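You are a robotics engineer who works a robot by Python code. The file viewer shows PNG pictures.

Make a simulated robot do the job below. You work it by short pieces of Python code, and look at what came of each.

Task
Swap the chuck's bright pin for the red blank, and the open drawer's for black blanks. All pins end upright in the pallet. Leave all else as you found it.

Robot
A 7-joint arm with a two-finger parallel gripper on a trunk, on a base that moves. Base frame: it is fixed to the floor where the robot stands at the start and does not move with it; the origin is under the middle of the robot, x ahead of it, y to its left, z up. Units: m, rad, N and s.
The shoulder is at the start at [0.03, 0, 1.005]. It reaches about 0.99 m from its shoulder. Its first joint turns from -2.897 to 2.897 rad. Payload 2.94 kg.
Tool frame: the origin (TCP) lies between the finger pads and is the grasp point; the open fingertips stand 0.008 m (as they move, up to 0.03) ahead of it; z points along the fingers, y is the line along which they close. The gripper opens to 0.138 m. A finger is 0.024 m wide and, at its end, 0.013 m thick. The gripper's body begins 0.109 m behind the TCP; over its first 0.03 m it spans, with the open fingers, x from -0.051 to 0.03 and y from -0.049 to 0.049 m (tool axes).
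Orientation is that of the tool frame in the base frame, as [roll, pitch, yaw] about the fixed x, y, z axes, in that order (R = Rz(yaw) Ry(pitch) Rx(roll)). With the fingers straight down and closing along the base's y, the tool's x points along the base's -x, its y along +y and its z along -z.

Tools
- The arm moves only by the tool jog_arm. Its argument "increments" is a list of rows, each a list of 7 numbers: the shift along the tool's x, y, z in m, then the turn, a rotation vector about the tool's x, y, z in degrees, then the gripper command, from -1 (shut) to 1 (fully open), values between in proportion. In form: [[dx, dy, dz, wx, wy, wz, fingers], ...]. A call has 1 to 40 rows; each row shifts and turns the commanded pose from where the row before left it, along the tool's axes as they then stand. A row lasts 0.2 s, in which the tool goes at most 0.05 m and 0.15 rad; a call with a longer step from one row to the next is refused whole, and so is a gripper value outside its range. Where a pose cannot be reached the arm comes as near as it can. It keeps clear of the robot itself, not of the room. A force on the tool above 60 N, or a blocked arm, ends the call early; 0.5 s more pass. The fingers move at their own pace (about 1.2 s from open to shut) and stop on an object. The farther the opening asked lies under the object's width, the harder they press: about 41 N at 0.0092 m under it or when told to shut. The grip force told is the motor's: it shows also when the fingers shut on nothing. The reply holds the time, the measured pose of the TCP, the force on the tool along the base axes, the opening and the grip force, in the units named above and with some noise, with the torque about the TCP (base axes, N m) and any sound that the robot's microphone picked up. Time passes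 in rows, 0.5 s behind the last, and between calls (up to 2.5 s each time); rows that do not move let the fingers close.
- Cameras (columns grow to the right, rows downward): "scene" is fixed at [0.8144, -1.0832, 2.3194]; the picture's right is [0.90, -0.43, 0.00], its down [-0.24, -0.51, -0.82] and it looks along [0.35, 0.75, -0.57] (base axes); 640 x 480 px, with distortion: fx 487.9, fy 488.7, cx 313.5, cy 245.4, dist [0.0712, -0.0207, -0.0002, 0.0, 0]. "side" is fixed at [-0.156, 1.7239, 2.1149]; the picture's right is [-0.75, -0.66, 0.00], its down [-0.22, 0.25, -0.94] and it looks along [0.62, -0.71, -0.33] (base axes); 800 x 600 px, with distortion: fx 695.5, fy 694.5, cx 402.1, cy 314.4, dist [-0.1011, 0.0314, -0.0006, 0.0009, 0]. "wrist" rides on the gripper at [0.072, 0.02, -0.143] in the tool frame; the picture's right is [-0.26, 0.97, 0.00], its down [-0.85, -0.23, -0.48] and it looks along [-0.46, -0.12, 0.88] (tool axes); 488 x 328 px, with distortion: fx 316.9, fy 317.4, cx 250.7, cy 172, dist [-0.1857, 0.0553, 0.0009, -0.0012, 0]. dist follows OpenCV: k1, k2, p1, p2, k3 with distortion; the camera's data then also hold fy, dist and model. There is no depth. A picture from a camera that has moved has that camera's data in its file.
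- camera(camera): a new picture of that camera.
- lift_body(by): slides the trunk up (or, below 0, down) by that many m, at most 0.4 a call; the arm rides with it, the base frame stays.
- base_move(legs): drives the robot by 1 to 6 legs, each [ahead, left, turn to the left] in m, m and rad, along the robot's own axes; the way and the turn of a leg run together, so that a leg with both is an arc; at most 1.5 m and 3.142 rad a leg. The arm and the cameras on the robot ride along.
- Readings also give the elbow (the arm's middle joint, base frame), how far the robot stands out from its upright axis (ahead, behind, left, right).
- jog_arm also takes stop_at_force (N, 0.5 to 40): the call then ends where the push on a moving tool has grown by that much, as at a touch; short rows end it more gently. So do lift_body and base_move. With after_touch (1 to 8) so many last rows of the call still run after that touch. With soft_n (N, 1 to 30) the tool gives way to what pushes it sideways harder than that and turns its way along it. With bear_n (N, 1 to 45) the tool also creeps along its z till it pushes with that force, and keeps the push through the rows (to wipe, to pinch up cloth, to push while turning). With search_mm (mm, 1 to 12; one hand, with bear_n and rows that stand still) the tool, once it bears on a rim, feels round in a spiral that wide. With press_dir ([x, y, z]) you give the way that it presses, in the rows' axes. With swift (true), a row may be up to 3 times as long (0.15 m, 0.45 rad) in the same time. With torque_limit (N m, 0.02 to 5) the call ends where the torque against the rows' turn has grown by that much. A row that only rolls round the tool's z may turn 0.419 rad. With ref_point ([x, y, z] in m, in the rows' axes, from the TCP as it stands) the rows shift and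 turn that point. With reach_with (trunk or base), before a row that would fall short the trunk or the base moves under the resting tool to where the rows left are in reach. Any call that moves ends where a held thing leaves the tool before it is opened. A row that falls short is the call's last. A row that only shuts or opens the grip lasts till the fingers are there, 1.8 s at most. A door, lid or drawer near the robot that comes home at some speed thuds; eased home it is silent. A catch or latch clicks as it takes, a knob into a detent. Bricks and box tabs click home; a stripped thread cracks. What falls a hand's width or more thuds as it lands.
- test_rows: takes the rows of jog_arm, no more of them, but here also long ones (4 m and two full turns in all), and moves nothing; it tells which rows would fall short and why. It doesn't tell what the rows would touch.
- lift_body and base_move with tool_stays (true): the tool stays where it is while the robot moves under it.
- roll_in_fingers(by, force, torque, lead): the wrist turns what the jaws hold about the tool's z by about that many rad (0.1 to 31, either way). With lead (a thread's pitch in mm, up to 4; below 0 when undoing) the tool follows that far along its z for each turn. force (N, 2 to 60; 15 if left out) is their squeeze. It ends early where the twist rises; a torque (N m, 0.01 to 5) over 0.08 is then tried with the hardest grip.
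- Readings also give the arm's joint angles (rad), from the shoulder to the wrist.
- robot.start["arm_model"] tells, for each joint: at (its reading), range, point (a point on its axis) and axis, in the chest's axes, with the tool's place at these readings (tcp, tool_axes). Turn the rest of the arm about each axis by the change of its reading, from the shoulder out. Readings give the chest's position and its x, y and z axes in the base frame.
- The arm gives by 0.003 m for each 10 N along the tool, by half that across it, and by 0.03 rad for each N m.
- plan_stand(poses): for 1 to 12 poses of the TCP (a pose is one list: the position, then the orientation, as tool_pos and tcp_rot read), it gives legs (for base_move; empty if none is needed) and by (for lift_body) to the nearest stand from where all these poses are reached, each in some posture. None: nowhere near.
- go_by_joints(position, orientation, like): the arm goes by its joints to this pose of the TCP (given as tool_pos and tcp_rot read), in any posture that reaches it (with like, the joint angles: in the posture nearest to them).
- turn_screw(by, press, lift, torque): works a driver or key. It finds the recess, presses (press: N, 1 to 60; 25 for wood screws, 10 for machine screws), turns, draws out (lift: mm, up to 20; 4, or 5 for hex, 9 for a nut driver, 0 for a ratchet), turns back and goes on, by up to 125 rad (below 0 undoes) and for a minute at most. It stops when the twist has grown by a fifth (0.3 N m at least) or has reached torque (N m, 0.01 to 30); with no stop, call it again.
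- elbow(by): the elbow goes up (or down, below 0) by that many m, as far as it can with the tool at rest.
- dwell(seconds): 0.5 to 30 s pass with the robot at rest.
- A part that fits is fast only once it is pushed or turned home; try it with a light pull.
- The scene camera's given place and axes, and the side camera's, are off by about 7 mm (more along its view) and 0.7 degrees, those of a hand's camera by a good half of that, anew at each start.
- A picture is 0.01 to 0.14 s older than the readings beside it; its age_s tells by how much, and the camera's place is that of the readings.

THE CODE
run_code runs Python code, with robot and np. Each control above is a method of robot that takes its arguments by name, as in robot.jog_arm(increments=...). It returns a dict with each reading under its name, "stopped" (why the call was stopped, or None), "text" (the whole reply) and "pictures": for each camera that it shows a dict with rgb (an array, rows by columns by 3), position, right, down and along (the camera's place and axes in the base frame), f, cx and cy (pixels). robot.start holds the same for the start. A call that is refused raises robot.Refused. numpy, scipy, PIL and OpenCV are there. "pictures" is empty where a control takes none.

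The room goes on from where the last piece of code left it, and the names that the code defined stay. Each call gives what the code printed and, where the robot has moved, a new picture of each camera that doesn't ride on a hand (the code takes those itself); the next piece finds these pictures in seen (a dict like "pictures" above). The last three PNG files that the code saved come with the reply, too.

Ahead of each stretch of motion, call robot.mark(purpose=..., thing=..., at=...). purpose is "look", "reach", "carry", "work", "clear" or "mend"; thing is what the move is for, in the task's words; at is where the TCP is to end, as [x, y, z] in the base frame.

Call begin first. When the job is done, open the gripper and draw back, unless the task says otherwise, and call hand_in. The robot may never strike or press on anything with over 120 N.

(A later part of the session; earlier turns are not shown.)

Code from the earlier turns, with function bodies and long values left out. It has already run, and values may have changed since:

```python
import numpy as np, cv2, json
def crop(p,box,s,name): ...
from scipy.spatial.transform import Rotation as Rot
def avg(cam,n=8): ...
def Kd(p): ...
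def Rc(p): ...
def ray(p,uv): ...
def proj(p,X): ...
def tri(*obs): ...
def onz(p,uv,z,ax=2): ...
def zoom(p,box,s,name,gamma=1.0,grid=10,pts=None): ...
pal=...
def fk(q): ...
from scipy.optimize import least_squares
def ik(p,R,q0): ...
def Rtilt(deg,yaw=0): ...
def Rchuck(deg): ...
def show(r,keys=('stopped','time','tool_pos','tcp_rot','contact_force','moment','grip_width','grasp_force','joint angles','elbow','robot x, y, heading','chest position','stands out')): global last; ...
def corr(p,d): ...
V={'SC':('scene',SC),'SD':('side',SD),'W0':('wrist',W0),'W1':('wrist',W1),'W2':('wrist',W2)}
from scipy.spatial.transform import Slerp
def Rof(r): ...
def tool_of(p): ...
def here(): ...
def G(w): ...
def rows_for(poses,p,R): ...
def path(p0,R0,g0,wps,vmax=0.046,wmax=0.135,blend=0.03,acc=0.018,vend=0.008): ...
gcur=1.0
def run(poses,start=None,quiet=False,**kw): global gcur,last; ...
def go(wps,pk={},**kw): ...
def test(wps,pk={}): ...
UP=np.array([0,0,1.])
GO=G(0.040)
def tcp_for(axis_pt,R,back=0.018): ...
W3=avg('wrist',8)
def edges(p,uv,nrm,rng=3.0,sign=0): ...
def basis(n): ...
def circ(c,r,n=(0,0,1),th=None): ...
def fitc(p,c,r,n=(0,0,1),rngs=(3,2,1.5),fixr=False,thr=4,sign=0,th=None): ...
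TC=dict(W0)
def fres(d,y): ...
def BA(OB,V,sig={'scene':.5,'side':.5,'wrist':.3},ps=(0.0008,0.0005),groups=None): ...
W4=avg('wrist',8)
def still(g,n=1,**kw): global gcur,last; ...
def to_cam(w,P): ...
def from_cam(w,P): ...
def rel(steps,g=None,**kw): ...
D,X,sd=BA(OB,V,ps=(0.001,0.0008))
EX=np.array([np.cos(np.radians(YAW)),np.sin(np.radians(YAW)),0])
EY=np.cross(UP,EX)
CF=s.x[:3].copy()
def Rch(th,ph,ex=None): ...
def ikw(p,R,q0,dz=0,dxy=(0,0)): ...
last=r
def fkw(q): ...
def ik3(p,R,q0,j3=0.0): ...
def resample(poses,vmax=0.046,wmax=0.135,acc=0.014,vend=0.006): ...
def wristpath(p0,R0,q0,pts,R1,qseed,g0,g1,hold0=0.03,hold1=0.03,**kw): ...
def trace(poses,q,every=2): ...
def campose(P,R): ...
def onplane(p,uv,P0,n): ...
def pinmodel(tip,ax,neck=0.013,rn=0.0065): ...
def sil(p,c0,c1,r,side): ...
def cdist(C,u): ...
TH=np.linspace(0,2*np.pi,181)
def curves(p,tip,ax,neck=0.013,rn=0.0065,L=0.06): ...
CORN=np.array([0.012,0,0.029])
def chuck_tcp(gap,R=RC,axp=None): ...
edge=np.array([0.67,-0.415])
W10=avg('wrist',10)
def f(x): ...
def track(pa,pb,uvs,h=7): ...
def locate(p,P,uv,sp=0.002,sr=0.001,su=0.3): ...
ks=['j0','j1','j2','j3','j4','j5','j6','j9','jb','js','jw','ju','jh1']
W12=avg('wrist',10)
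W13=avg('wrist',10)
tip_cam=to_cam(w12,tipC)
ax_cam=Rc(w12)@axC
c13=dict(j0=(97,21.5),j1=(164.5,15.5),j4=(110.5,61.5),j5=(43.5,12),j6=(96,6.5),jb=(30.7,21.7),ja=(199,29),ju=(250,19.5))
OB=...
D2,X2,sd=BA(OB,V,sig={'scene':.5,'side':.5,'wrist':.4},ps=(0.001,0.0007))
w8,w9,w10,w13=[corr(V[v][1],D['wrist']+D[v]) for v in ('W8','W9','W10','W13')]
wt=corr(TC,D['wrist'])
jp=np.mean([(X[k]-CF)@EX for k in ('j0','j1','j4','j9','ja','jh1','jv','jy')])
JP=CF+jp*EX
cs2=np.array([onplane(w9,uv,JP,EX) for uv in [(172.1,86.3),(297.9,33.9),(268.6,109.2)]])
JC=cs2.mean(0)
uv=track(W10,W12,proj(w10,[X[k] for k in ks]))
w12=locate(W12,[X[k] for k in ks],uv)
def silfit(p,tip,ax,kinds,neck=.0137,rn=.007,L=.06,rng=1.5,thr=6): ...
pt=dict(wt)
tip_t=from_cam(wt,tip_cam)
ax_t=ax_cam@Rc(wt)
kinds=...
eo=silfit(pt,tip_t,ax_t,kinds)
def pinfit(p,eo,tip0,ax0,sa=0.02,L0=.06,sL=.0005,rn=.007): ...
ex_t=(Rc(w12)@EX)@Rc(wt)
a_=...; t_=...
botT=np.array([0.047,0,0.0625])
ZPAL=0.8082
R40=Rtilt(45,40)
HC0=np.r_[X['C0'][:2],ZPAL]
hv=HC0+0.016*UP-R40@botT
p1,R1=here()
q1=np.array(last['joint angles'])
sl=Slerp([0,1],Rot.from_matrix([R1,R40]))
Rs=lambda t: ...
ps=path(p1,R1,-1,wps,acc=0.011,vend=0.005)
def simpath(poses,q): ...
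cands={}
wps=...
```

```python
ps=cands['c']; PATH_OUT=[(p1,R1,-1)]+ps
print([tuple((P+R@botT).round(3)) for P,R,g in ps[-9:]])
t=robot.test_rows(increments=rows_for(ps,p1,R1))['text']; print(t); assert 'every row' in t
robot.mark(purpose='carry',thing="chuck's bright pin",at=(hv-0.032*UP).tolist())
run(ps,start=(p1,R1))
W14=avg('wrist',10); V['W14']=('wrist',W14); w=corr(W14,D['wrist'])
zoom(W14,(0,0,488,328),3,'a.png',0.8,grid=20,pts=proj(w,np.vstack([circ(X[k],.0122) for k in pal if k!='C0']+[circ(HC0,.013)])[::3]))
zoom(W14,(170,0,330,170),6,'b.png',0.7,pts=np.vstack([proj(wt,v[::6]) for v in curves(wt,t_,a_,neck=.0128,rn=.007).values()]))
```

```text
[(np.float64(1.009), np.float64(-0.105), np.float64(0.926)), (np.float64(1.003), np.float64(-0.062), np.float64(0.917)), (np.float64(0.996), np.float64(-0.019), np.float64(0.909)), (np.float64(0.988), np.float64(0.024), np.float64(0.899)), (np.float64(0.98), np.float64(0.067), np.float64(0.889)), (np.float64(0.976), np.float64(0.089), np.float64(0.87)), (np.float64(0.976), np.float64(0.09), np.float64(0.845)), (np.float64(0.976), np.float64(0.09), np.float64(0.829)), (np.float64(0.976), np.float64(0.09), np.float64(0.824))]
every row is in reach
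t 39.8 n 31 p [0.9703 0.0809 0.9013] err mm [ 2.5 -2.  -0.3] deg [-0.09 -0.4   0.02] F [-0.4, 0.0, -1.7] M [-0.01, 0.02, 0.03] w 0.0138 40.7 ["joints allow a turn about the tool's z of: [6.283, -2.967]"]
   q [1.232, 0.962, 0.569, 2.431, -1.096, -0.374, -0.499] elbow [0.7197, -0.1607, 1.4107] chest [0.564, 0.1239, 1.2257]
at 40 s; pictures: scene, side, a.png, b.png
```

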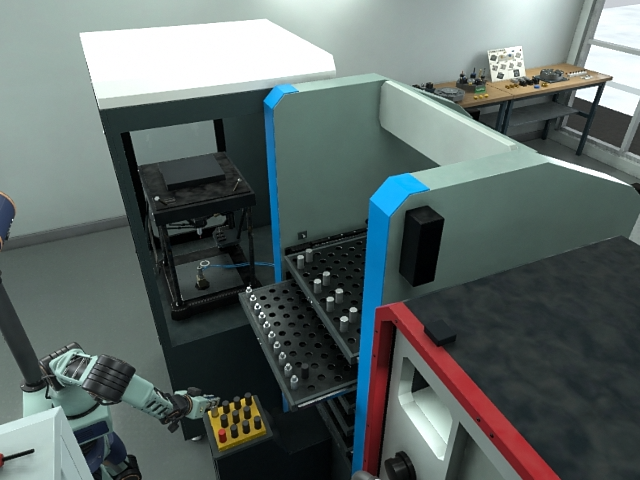

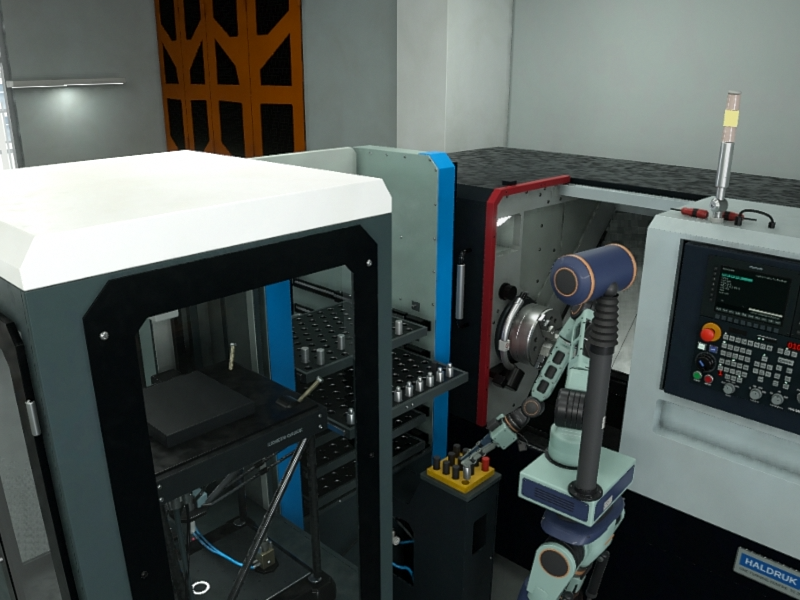

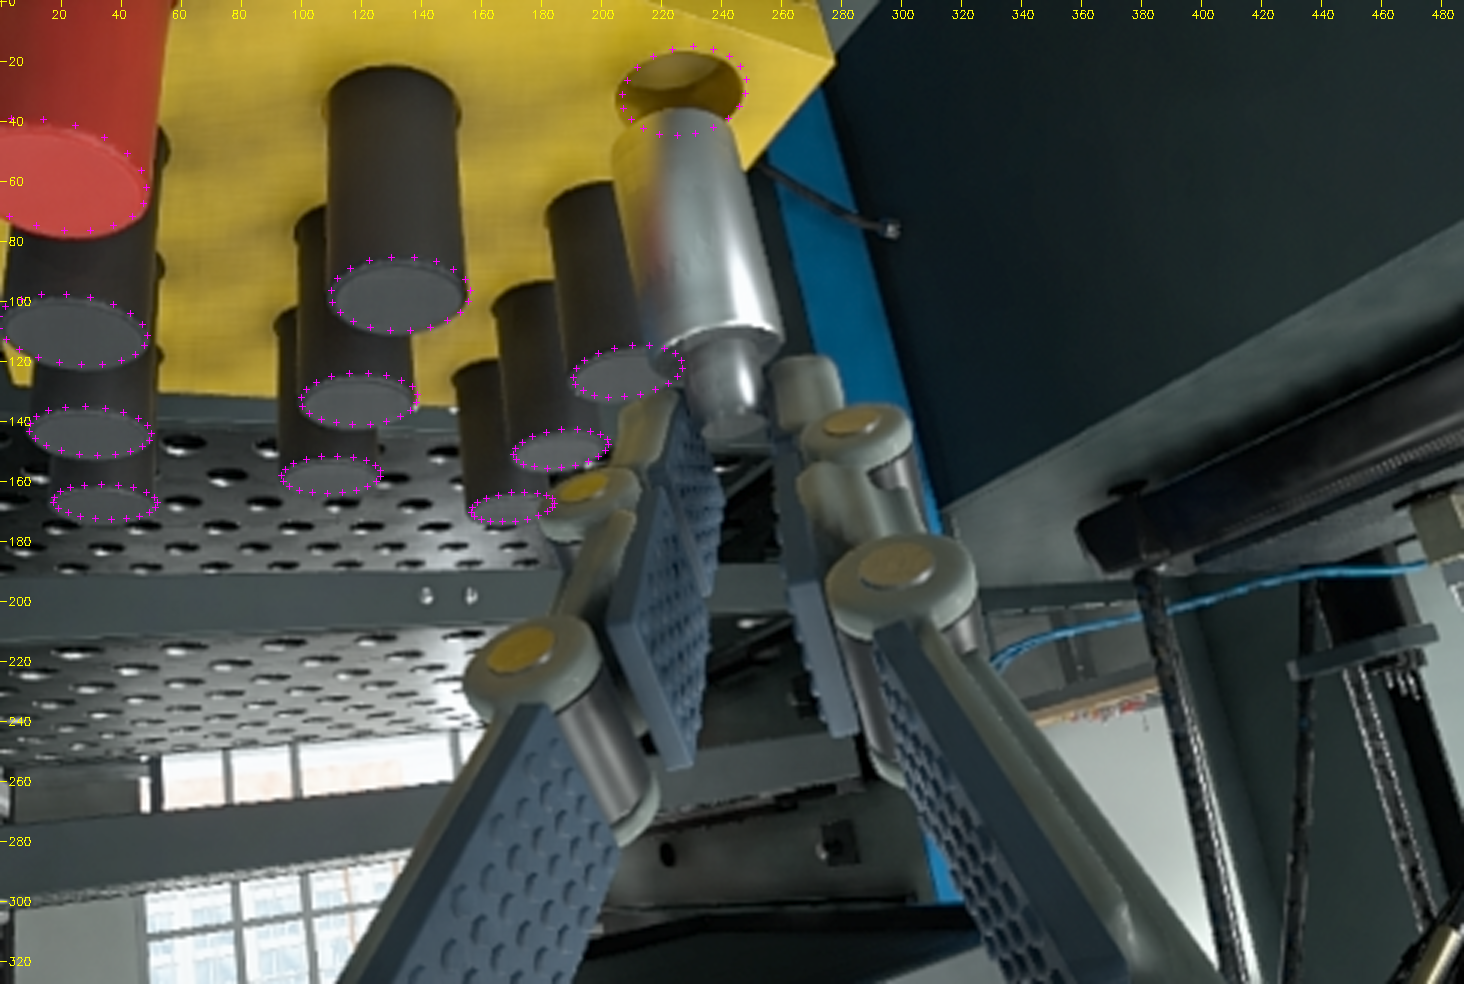

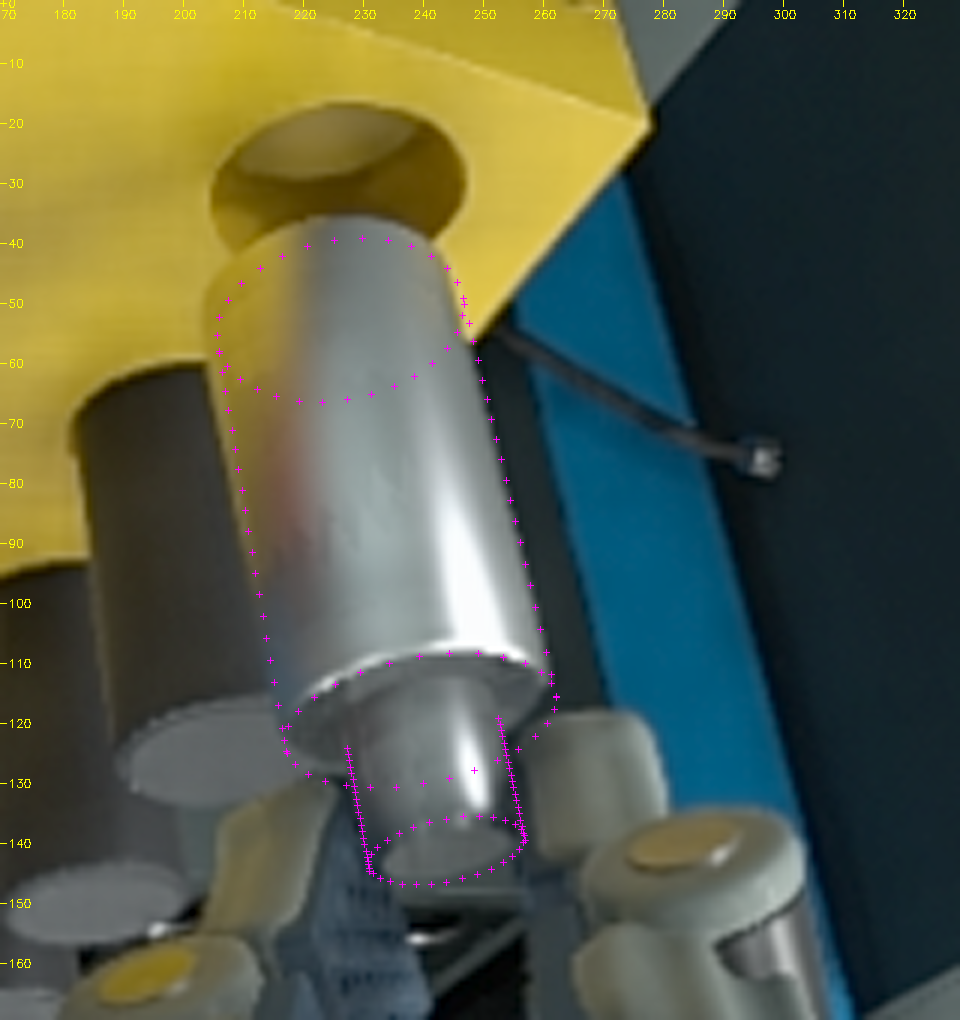

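```python
w=corr(W14,D['wrist']); E=[]; OB=[o for o in OB if o[0]!='W14']
for k in ['A1','A2','A3','B0','B1','B2','C2']:
    c,r,md,n,e=fitc(w,X[k]+[.001,.001,0],0.0118,rngs=(2,1.2,1.0),thr=4); E+=list(e); print(k,c,round(r,5),round(md,2),n,proj(w,c)); OB.append(('W14',k,tuple(proj(w,c)[0])))
OB.append(('W14','k1',(277.7,19.7)))
D2,X2,sd=BA(OB,V,sig={'scene':.5,'side':.5,'wrist':.4},ps=(0.001,0.0007)); print(D2['wrist'],sd[:6],D2['W14'])
D.update(D2); X.update(X2); wt=corr(TC,D['wrist'])
for k in ['A0','A3','C0','C3','k0','k1','P0','H2_1','j0']: print(k,X[k])
w14=corr(W14,D['wrist']+D['W14'])
def cylr(p,top,h0,h1,r0=0.012,sides=(1,-1)):
    out=[]
    for sd_ in sides:
        C=proj(p,sil(p,top-h0*UP,top-h1*UP,r0,sd_))[::10]; tg=np.gradient(C,axis=0); tg/=np.linalg.norm(tg,axis=1)[:,None]; nr=np.c_[tg[:,1],-tg[:,0]]
        C2=proj(p,sil(p,top-h0*UP,top-h1*UP,r0+.001,sd_))[::10]; k=((C2-C)*nr).sum(1)
        e,s=edges(p,C,nr,2.0); out.append(r0+.001*np.median(((e-C)*nr).sum(1)/k))
    return np.array(out)*1e3
print('B0 in W14',cylr(w14,X['B0'],.028,.04))
w4=corr(W4,D['wrist']+D['W4']); w3=corr(W3,D['wrist']+D['W3'])
print('C0 W4',cylr(w4,X['C0'],.015,.038),'A0 W4',cylr(w4,X['A0'],.028,.04),'C0 W3',cylr(w3,X['C0'],.015,.038),'B0 W3',cylr(w3,X['B0'],.025,.04))
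for zz in (0.807,0.808,0.809,0.81):
    c,r,md,n,e=fitc(w14,np.r_[X['C0'][:2],zz],0.0133,rngs=(3,1.5,1.0),thr=4); print(zz,c,r,md,n)
zoom(W14,(0,0,300,180),5,'a.png',0.8,pts=E+list(e))
```

```text
A1 [ 1.0164 -0.0201  0.8517] 0.01246 0.18 47 [[ 24.6197 111.4212]]
A2 [ 1.0588 -0.0218  0.8517] 0.01241 0.21 59 [[ 29.5395 144.7612]]
A3 [ 1.1017 -0.0231  0.8517] 0.01289 0.23 47 [[ 33.9888 168.5386]]
B0 [0.9972 0.0349 0.8517] 0.01232 0.21 54 [[132.4394  99.2441]]
B1 [1.0395 0.0334 0.8517] 0.01253 0.16 50 [[118.8791 134.0889]]
B2 [1.0813 0.0318 0.8517] 0.01221 0.16 36 [[109.6373 158.7867]]
C2 [1.0626 0.0883 0.8517] 0.01332 0.19 42 [[187.5417 150.3871]]
rms 0.7032178245449658 max 3.2588891341074486 finger [0.0118 0.0071 0.0278 0.0331 0.0009]
[-0.0035 -0.0007 -0.0001  0.0016  0.0006  0.009 ] [0.0013 0.0013 0.001  0.0003 0.0005 0.0009] [-0.0004 -0.0002 -0.0003  0.0007 -0.0002 -0.0007]
A0 [ 0.9728 -0.0184  0.8521]
A3 [ 1.099  -0.0227  0.8522]
C0 [0.9764 0.09   0.8521]
C3 [1.1024 0.0857 0.8522]
k0 [ 0.9505 -0.0431  0.8083]
k1 [0.9568 0.1168 0.8076]
P0 [ 1.2079 -0.1126  1.1062]
H2_1 [ 1.2557 -0.0874  1.0584]
j0 [ 1.0995 -0.625   0.9976]
B0 in W14 [12.3182 12.5033]
C0 W4 [12.4657 12.2921] A0 W4 [12.357  12.5056] C0 W3 [12.328  12.4917] B0 W3 [12.2888 12.508 ]
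0.807 [0.9781 0.0906 0.807 ] 0.013517712822094982 0.09290020210606026 44
0.808 [0.9771 0.09   0.808 ] 0.013422531344321725 0.0931151725996377 44
0.809 [0.9762 0.0894 0.809 ] 0.013327287156938811 0.09313159883238843 44
0.81 [0.9753 0.0888 0.81  ] 0.013232030491655845 0.09312167666746074 44
at 40 s; pictures: a.png
```

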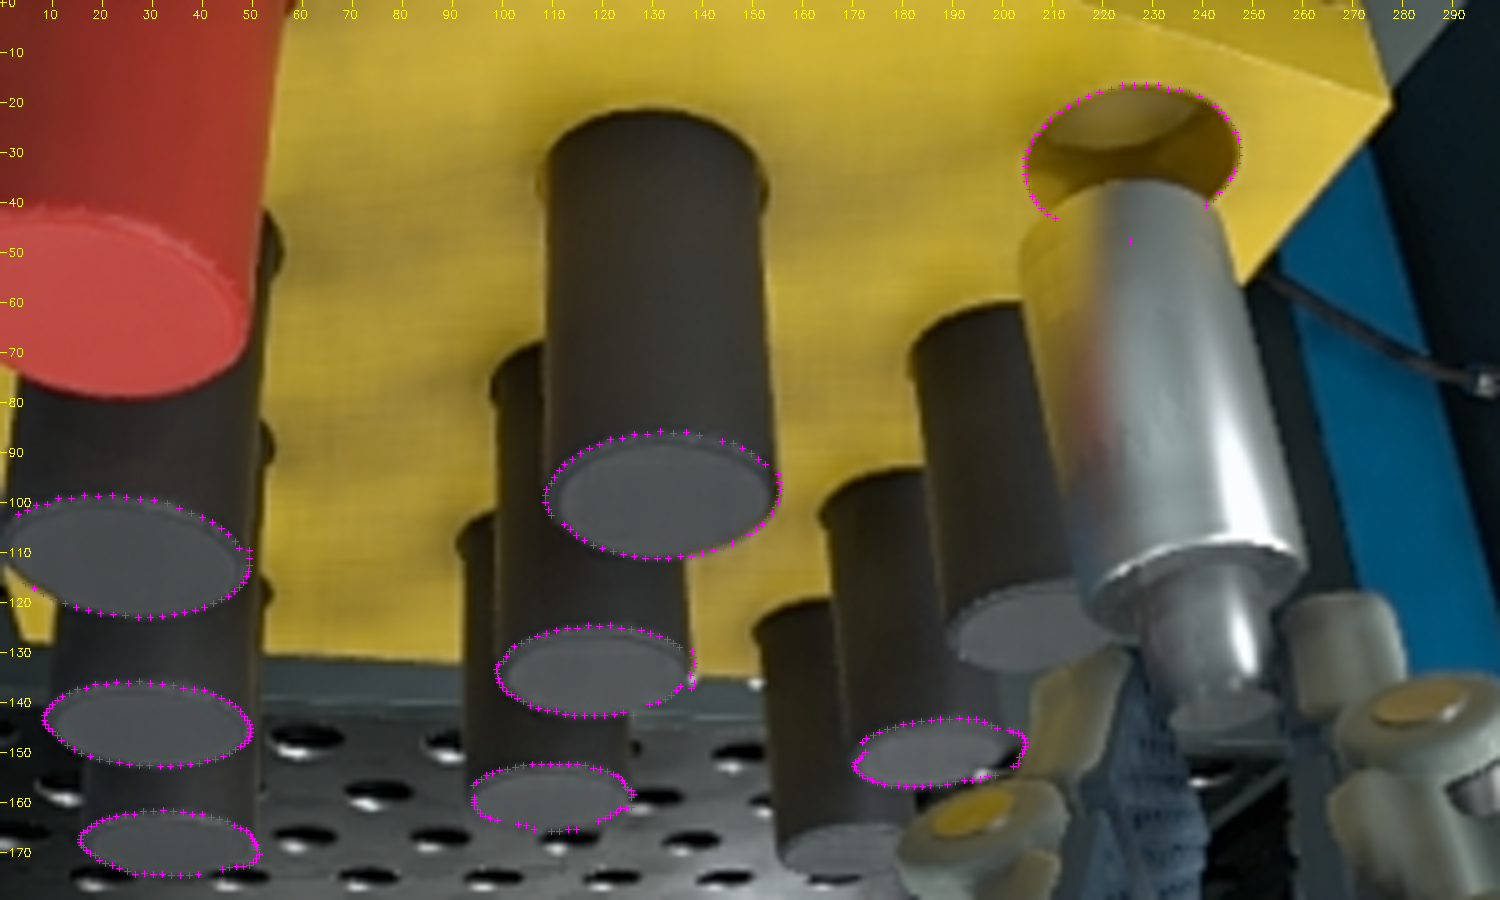

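```python
def curves(p,tip,ax,neck=0.013,rn=0.0065,L=0.06,r=0.0124):
    s=tip+neck*ax; e=tip+L*ax
    return dict(tip=circ(tip,rn-0.0005,ax,TH),sh=circ(s+.0007*ax,r,ax,TH),shf=circ(s,r-.0007,ax,TH),rear=circ(e-.001*ax,r,ax,TH),bL=sil(p,s,e,r,1),bR=sil(p,s,e,r,-1),nL=sil(p,tip,s,rn,1),nR=sil(p,tip,s,rn,-1))
pt=dict(wt); pt['rgb']=W14['rgb']
def rotax(a,deg): return Rot.from_rotvec([0,np.radians(deg),0]).apply(a)
piv=t_+0.006*a_; a14=rotax(a_,4); t14=piv-0.006*a14
kinds=dict(bL=lambda C:(C[:,1]>58)&(C[:,1]<108),bR=lambda C:(C[:,1]>48)&(C[:,1]<112),rear=lambda C:C[:,1]<44,shf=lambda C:(C[:,1]<113),tip=lambda C:C[:,1]>143.5)
eo14=silfit(pt,t14,a14,kinds,neck=.0128,rn=.0066,rng=2)
pt13=dict(wt); pt13['rgb']=W13['rgb']
kinds13=dict(bL=lambda C:(C[:,1]>55)&(C[:,1]<75),bR=lambda C:(C[:,1]>80)&(C[:,1]<118),rear=lambda C:C[:,1]<46,shf=lambda C:(C[:,1]<112),tip=lambda C:C[:,1]>143.5)
eo13=silfit(pt13,t_,a_,kinds13,neck=.0128,rn=.0066)
def axof(th,y): 
    a=np.array([np.sin(th),y,np.cos(th)]); return a/np.linalg.norm(a)
for s13 in (0.003,0.05):
  def f(x):
    r=[]
    for eo_,th,y in ((eo13,x[3],x[4]),(eo14,x[5],x[6])):
        ax=axof(th,y); c={k:proj(wt,v) for k,v in curves(wt,x[:3]-.006*ax,ax,x[7],.0066,x[8]).items()}
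        r+=[cdist(c[k],u)/.3 for k,u in eo_]
    return np.r_[r,(x[3]-np.arctan2(ex_t[0],ex_t[2]))/s13,(x[7]-.013)/.001,(x[8]-.06)/.0005]
  s=least_squares(f,np.r_[piv,.785,0,.85,0,.013,.06],x_scale=1e-3,loss='soft_l1'); x=s.x
  print(x,np.degrees(x[[3,5]]),np.abs(s.fun).mean()*.3,s.cost)
  a14=axof(x[5],x[6]); t14=x[:3]-.006*a14; b14=t14+x[8]*a14; print('bottom',b14)
  bw=from_cam(w14,to_cam(wt,b14)); aw=(Rc(wt)@a14)@Rc(w14); print('world',bw,aw)
  tw=from_cam(w12,to_cam(wt,x[:3]-.006*axof(x[3],x[4]))); d=tw-JC; print('in chuck',d@EX,d@EY,d[2])
zoom(W14,(190,25,285,160),8,'b.png',0.7,pts=[u for k,u in eo14])
zoom(W14,(190,25,285,160),8,'a.png',0.7,pts=np.vstack([proj(wt,v[::6]) for v in curves(wt,t14,a14,x[7],.0066,x[8]).values()]))
```

```text
[ 0.0097  0.0003  0.0224  0.7847 -0.0043  0.8772 -0.0128  0.0134  0.0593] [44.9572 50.2603] 0.2847630698778726 81.62610556354444
bottom [ 0.0507 -0.0004  0.0565]
world [0.9732 0.0834 0.8256] [-0.0555 -0.0702 -0.996 ]
in chuck -0.022948310180327277 0.0004062569581957928 -0.0041549135996117315
[ 0.0102  0.0004  0.0215  0.7567 -0.0078  0.8458 -0.0173  0.013   0.0598] [43.3546 48.4586] 0.2767928118374808 79.79816889218922
bottom [ 0.0504 -0.0005  0.0572]
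world [0.9738 0.0838 0.8253] [-0.0286 -0.0535 -0.9982]
in chuck -0.02326103395299623 0.0015095351442537856 -0.003793159188565154
at 40 s; pictures: b.png, a.png
```

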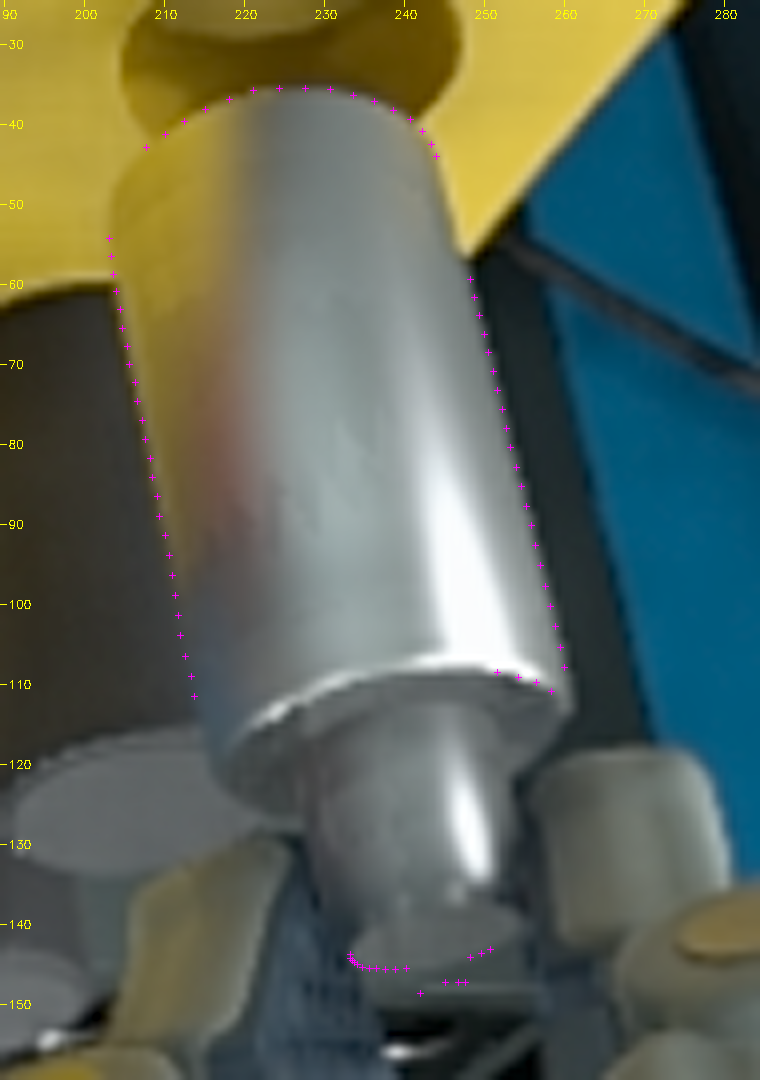

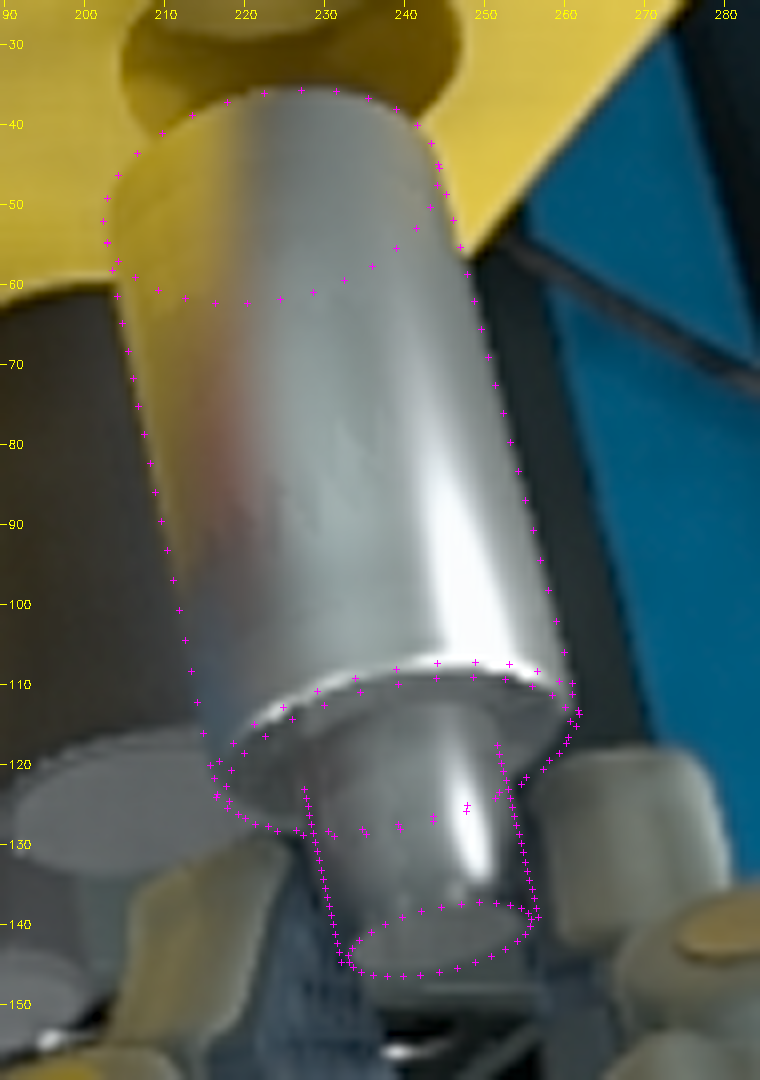

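```python
b14=np.array([0.0505,-0.0004,0.0569]); a14=axof(np.radians(49.3),-0.008)
HC0=np.array([0.9766,0.0899,0.8085])
def tool_true(w):
    R=Rc(w).T@Rc(wt); return w['position']-R@wt['position'],R
pT,RTt=tool_true(w14); bw=pT+RTt@b14; aw=RTt@a14
rv=np.cross(aw,-UP); print(bw,aw,np.degrees(rv))
Rn=Rot.from_rotvec(rv).as_matrix()@RTt; pn=HC0+0.0035*UP-Rn@b14
p1,R1=here(); dp=pn-pT; dR=Rot.from_rotvec(rv); print(dp)
poses=[]
for t,tz in ((0.3,0.1),(0.7,0.4),(0.95,0.8),(1,1)):
    Rt=Rot.from_rotvec(rv*t).as_matrix(); b=bw+np.r_[(HC0-bw)[:2]*t,(HC0[2]+.0035-bw[2])*tz]
    poses.append((p1+(b-Rt@RTt@b14-pT),Rt@R1,-1.0))
robot.mark(purpose='carry',thing="chuck's bright pin",at=(pn-0.02*UP).tolist())
run(poses,start=(p1,R1))
W15=avg('wrist',10); V['W15']=('wrist',W15)
def loc_circles(p,items,sp=0.002,sr=0.001):
    w=corr(p,D['wrist']); P=[];uv=[]
    for c0,r0 in items:
        q=proj(w,c0)[0]
        if not(5<q[0]<483 and 5<q[1]<323): continue
        c,r,md,n,e=fitc(w,c0,r0,rngs=(3,1.5,1.0),thr=4)
        if n>=32 and md<0.3 and abs(r-r0)<0.0008: P.append(c0); uv.append(proj(w,c)[0])
    print(len(P),'circles',end=' ')
    return locate(p,np.array(P),np.array(uv),sp,sr)
w15=loc_circles(W15,[(X[k],.0123) for k in ['A1','A2','A3','B0','B1','B2','C2']])
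pt=dict(wt); pt['rgb']=W15['rgb']
eo=silfit(pt,b14-.0595*a14,a14,kinds,neck=.0132,rn=.0066,rng=2)
def f(y):
    ax=axof(y[3],y[4]); c={k:proj(wt,v) for k,v in curves(wt,y[:3]-.006*ax,ax,.0132,.0066,.0595).items()}
    return np.r_[[cdist(c[k],u)/.3 for k,u in eo],(y[:3]-(b14-.0535*a14))/.0003]
s=least_squares(f,np.r_[b14-.0535*a14,.86,0],x_scale=1e-3,loss='soft_l1'); print(s.x,np.degrees(s.x[3]))
a15=axof(*s.x[3:]); b15=s.x[:3]+.0535*a15; pT,RTt=tool_true(w15); print('foot',pT+RTt@b15,'axis',RTt@a15,'hole',HC0)
zoom(W15,(180,10,300,160),7,'a.png',0.7,pts=np.vstack([proj(w15,circ(HC0,.0134))]+[proj(wt,v[::6]) for v in curves(wt,b15-.0595*a15,a15,.0132,.0066,.0595).values()]))
zoom(W15,(180,10,300,160),7,'b.png',0.7)
```

```text
[0.9735 0.0837 0.8255] [-0.0458 -0.0557 -0.9974] [ 3.1941 -2.6234  0.    ]
[-0.0004  0.002  -0.014 ]
t 40.9 n 4 p [0.9682 0.0836 0.8891] err mm [-1.7  0.7  1.7] deg [0.06 0.65 0.07] F [-1.2, -0.7, -1.6] M [-0.01, 0.01, 0.01] w 0.0138 40.7 ["joints allow a turn about the tool's z of: [6.283, -2.793]"]
   q [1.288, 1.065, 0.562, 2.395, -1.201, -0.391, -0.489] elbow [0.7061, -0.1837, 1.3771] chest [0.5641, 0.1239, 1.2257]
2 circles locate [-0.1  0.1 -0.  -0.9 -1.2 -0.3] res 0.05 0.07
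[ 0.0105  0.0003  0.0218  0.8411 -0.0159] 48.19038037245938
foot [0.9754 0.0897 0.812 ] axis [ 0.0089  0.0074 -0.9999] hole [0.9766 0.0899 0.8085]
at 41 s; pictures: scene, side, a.png, b.png
```

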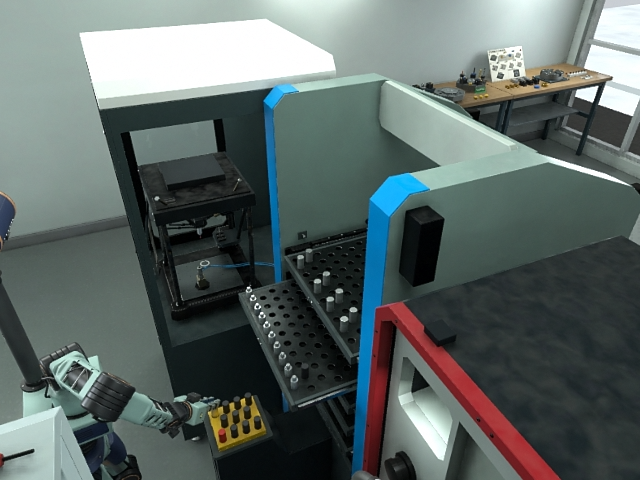

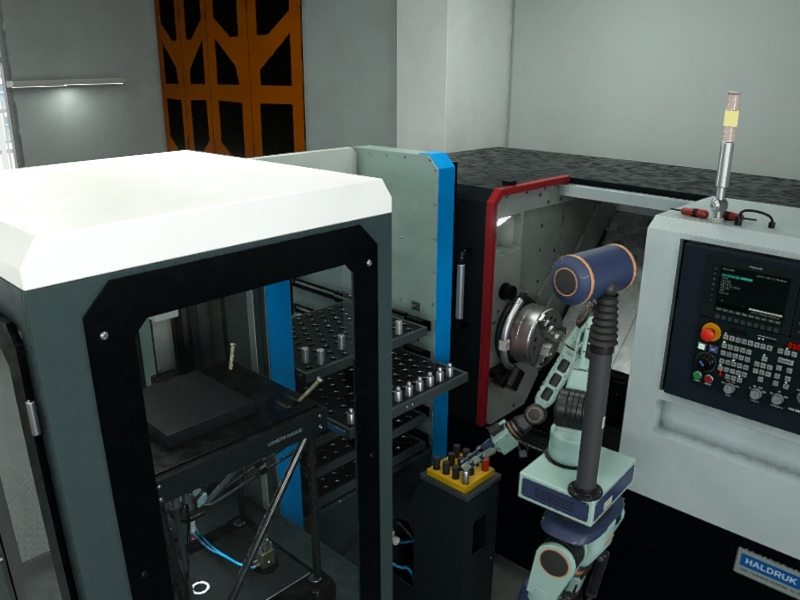

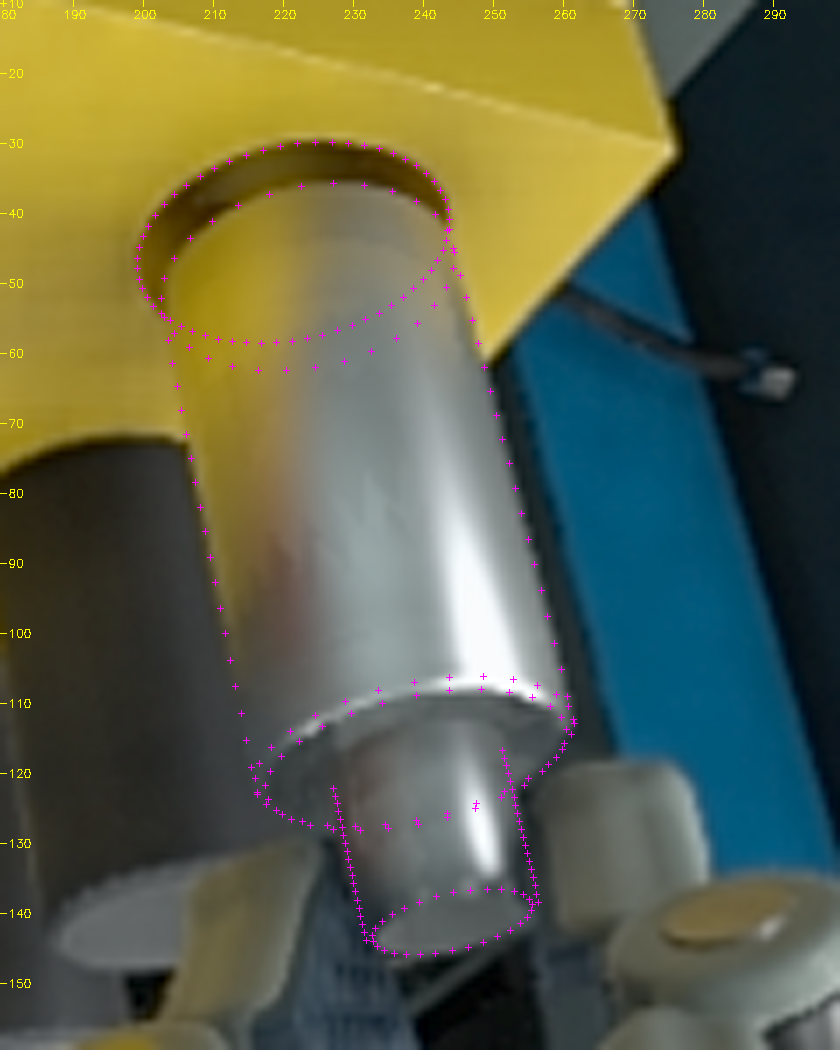

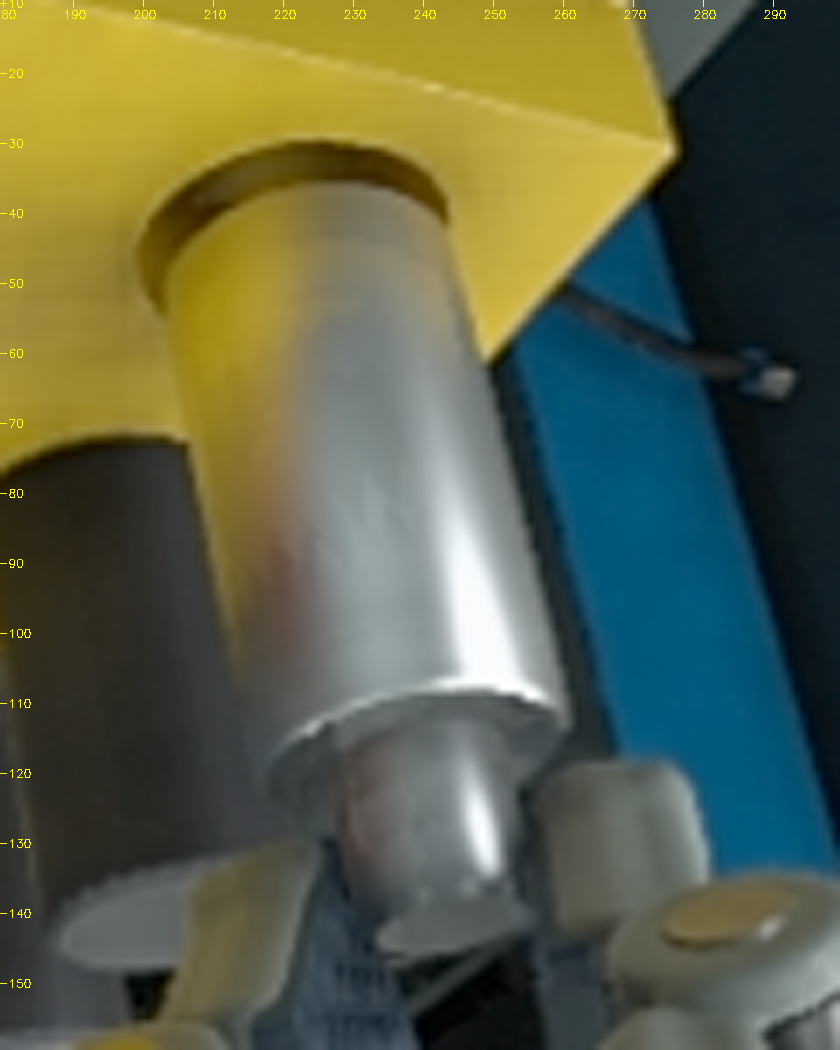

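```python
dxy=np.array([0.0011,0.0002])
robot.mark(purpose='carry',thing="chuck's bright pin",at=(here()[0]+[*dxy,-0.02]).tolist())
z0=here()[0][2]
rel([np.r_[dxy,z] for z in (-0.001,-0.003,-0.005,-0.008,-0.012,-0.016,-0.018,-0.0195,-0.0205,-0.0215,-0.0225)],stop_at_force=4)
print('went',here()[0][2]-z0)
W16=avg('wrist',8); w16=corr(W16,D['wrist']); pT,RTt=tool_true(w16); print('foot',pT+RTt@b15)
zoom(W16,(60,10,330,190),5,'a.png',0.7,pts=np.vstack([proj(w16,circ(HC0,.0134))]+[proj(wt,v[::6]) for v in curves(wt,b15-.0595*a15,a15,.0132,.0066,.0595).values()]))
```

```text
t 43.3 n 11 p [0.9695 0.0841 0.8707] err mm [0.2 0.2 4.2] deg [ 0.19 -0.17 -0.09] F [0.7, 0.3, -1.5] M [-0.03, 0.03, 0.01] w 0.0138 40.9 ["joints allow a turn about the tool's z of: [6.283, -2.793]", "stopped in row 10: the force on the tool changed by as much as was asked; the commanded pose now lies on the row's line, as far along as the tool got"]
went -0.018328495160282676
foot [0.977  0.0914 0.795 ]
at 43 s; pictures: scene, side, a.png
```

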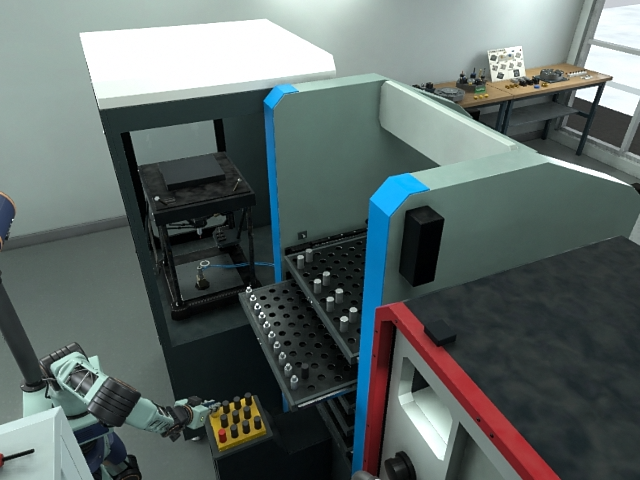

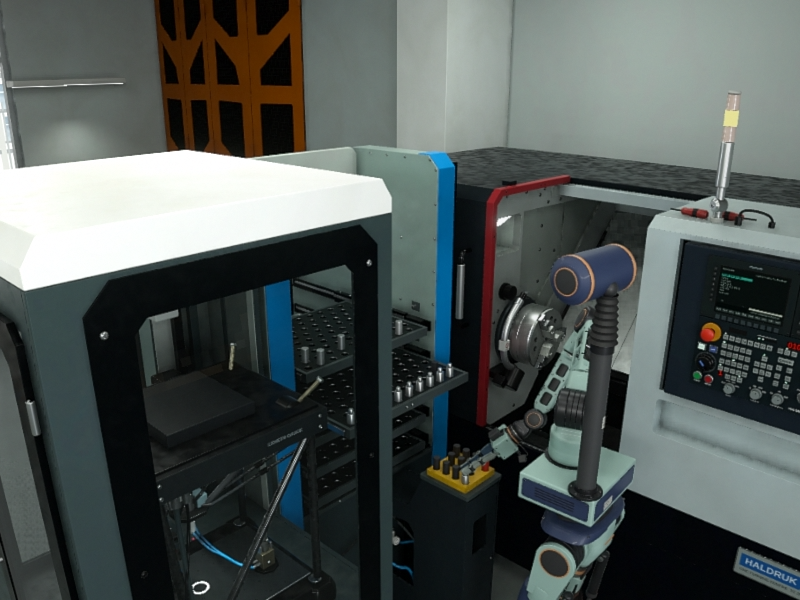

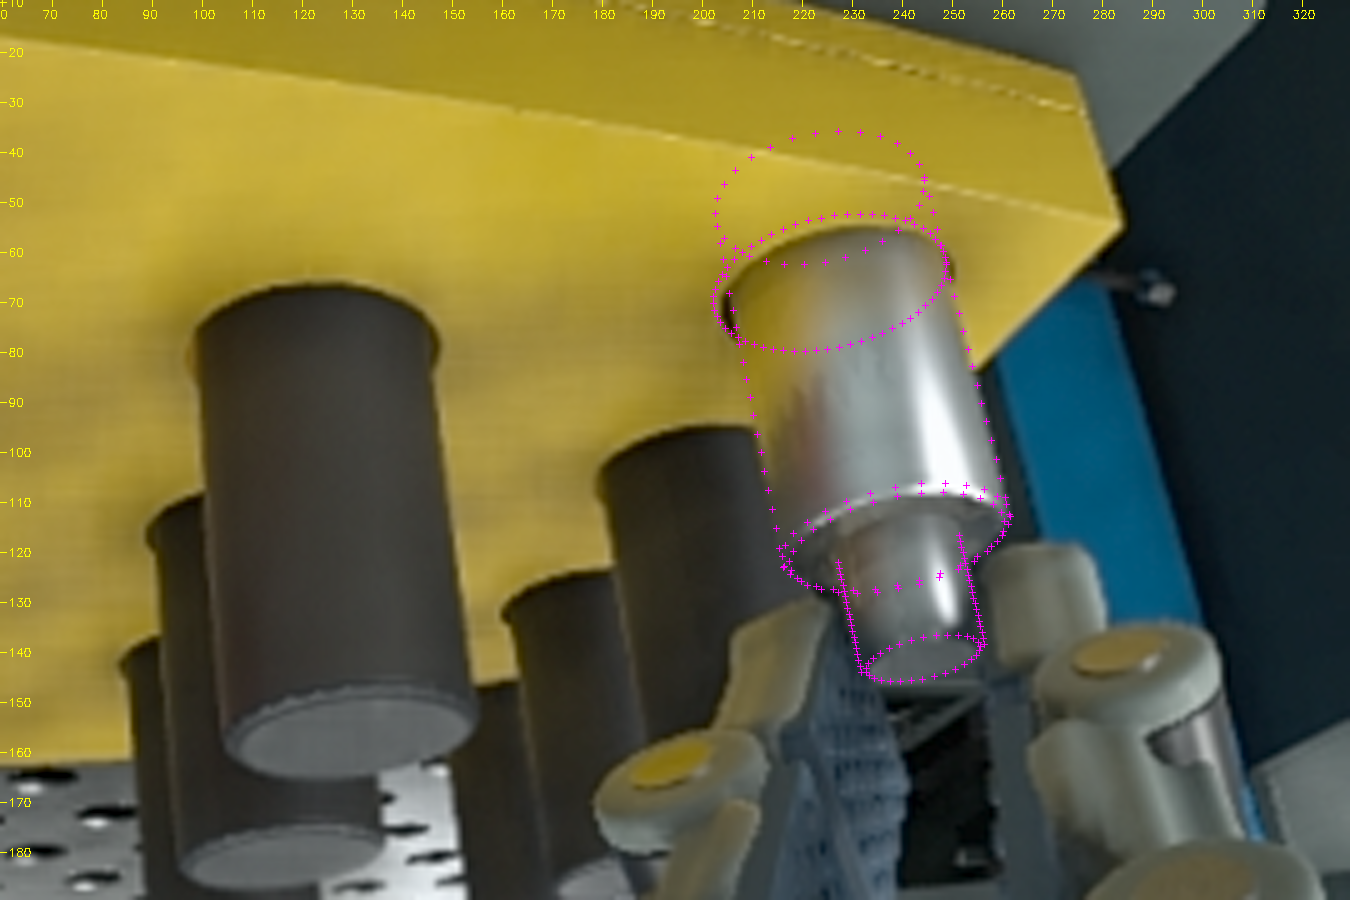

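```python
robot.mark(purpose='clear',thing="chuck's bright pin",at=(here()[0]+0.03*UP).tolist())
still(G(0.026))
p1,R1=here(); RR=Rtilt(45,18)
gR=X['A0']-0.017*UP-RR@CORN; print(gR)
sl=Slerp([0,1],Rot.from_matrix([R1,RR]))
wps=[(p1+0.034*UP,R1,G(0.028),0.014),(gR+0.04*UP,RR,GO,0.018),(gR,RR,GO)]
ps=path(p1,R1,gcur,wps,acc=0.010,vend=0.004,vmax=0.04)
print([tuple((P+R@CORN).round(3).tolist()) for P,R,g in ps])
t=robot.test_rows(increments=rows_for(ps,p1,R1))['text']; print(t); assert 'every row' in t
robot.mark(purpose='reach',thing='red blank',at=gR.tolist())
run(ps,start=(p1,R1))
W17=avg('wrist',10); w17=corr(W17,D['wrist'])
zoom(W17,(0,0,488,328),3,'a.png',0.8,grid=20,pts=proj(w17,np.vstack([circ(X[k],.0122) for k in pal if k!='C0'])[::3]))
```

```text
t 43.9 p [0.9704 0.0833 0.8721] [0.9689, 0.0845, 0.8719] F [-0.1, 0.3, 0.3] M [0.01, 0.0, -0.01] w 0.026 0.1 None []
[ 0.9614 -0.0221  0.8641]
[(0.981, 0.093, 0.853), (0.981, 0.092, 0.87), (0.98, 0.075, 0.878), (0.977, 0.041, 0.877), (0.975, 0.007, 0.876), (0.973, -0.016, 0.869), (0.973, -0.018, 0.851), (0.973, -0.018, 0.839), (0.973, -0.018, 0.835)]
every row is in reach
t 46.1 n 9 p [ 0.9605 -0.0223  0.8619] err mm [-0.9 -0.2 -2.2] deg [ 0.15 -0.27  0.09] F [0.3, 1.0, -0.2] M [-0.04, -0.01, 0.0] w 0.04 0.2 ["joints allow a turn about the tool's z of: [6.109, -3.84]"]
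   q [1.293, 1.038, 0.394, 2.386, -0.888, -0.583, -0.578] elbow [0.6998, -0.185, 1.3821] chest [0.5639, 0.1239, 1.2257]
at 46 s; pictures: scene, side, a.png
```

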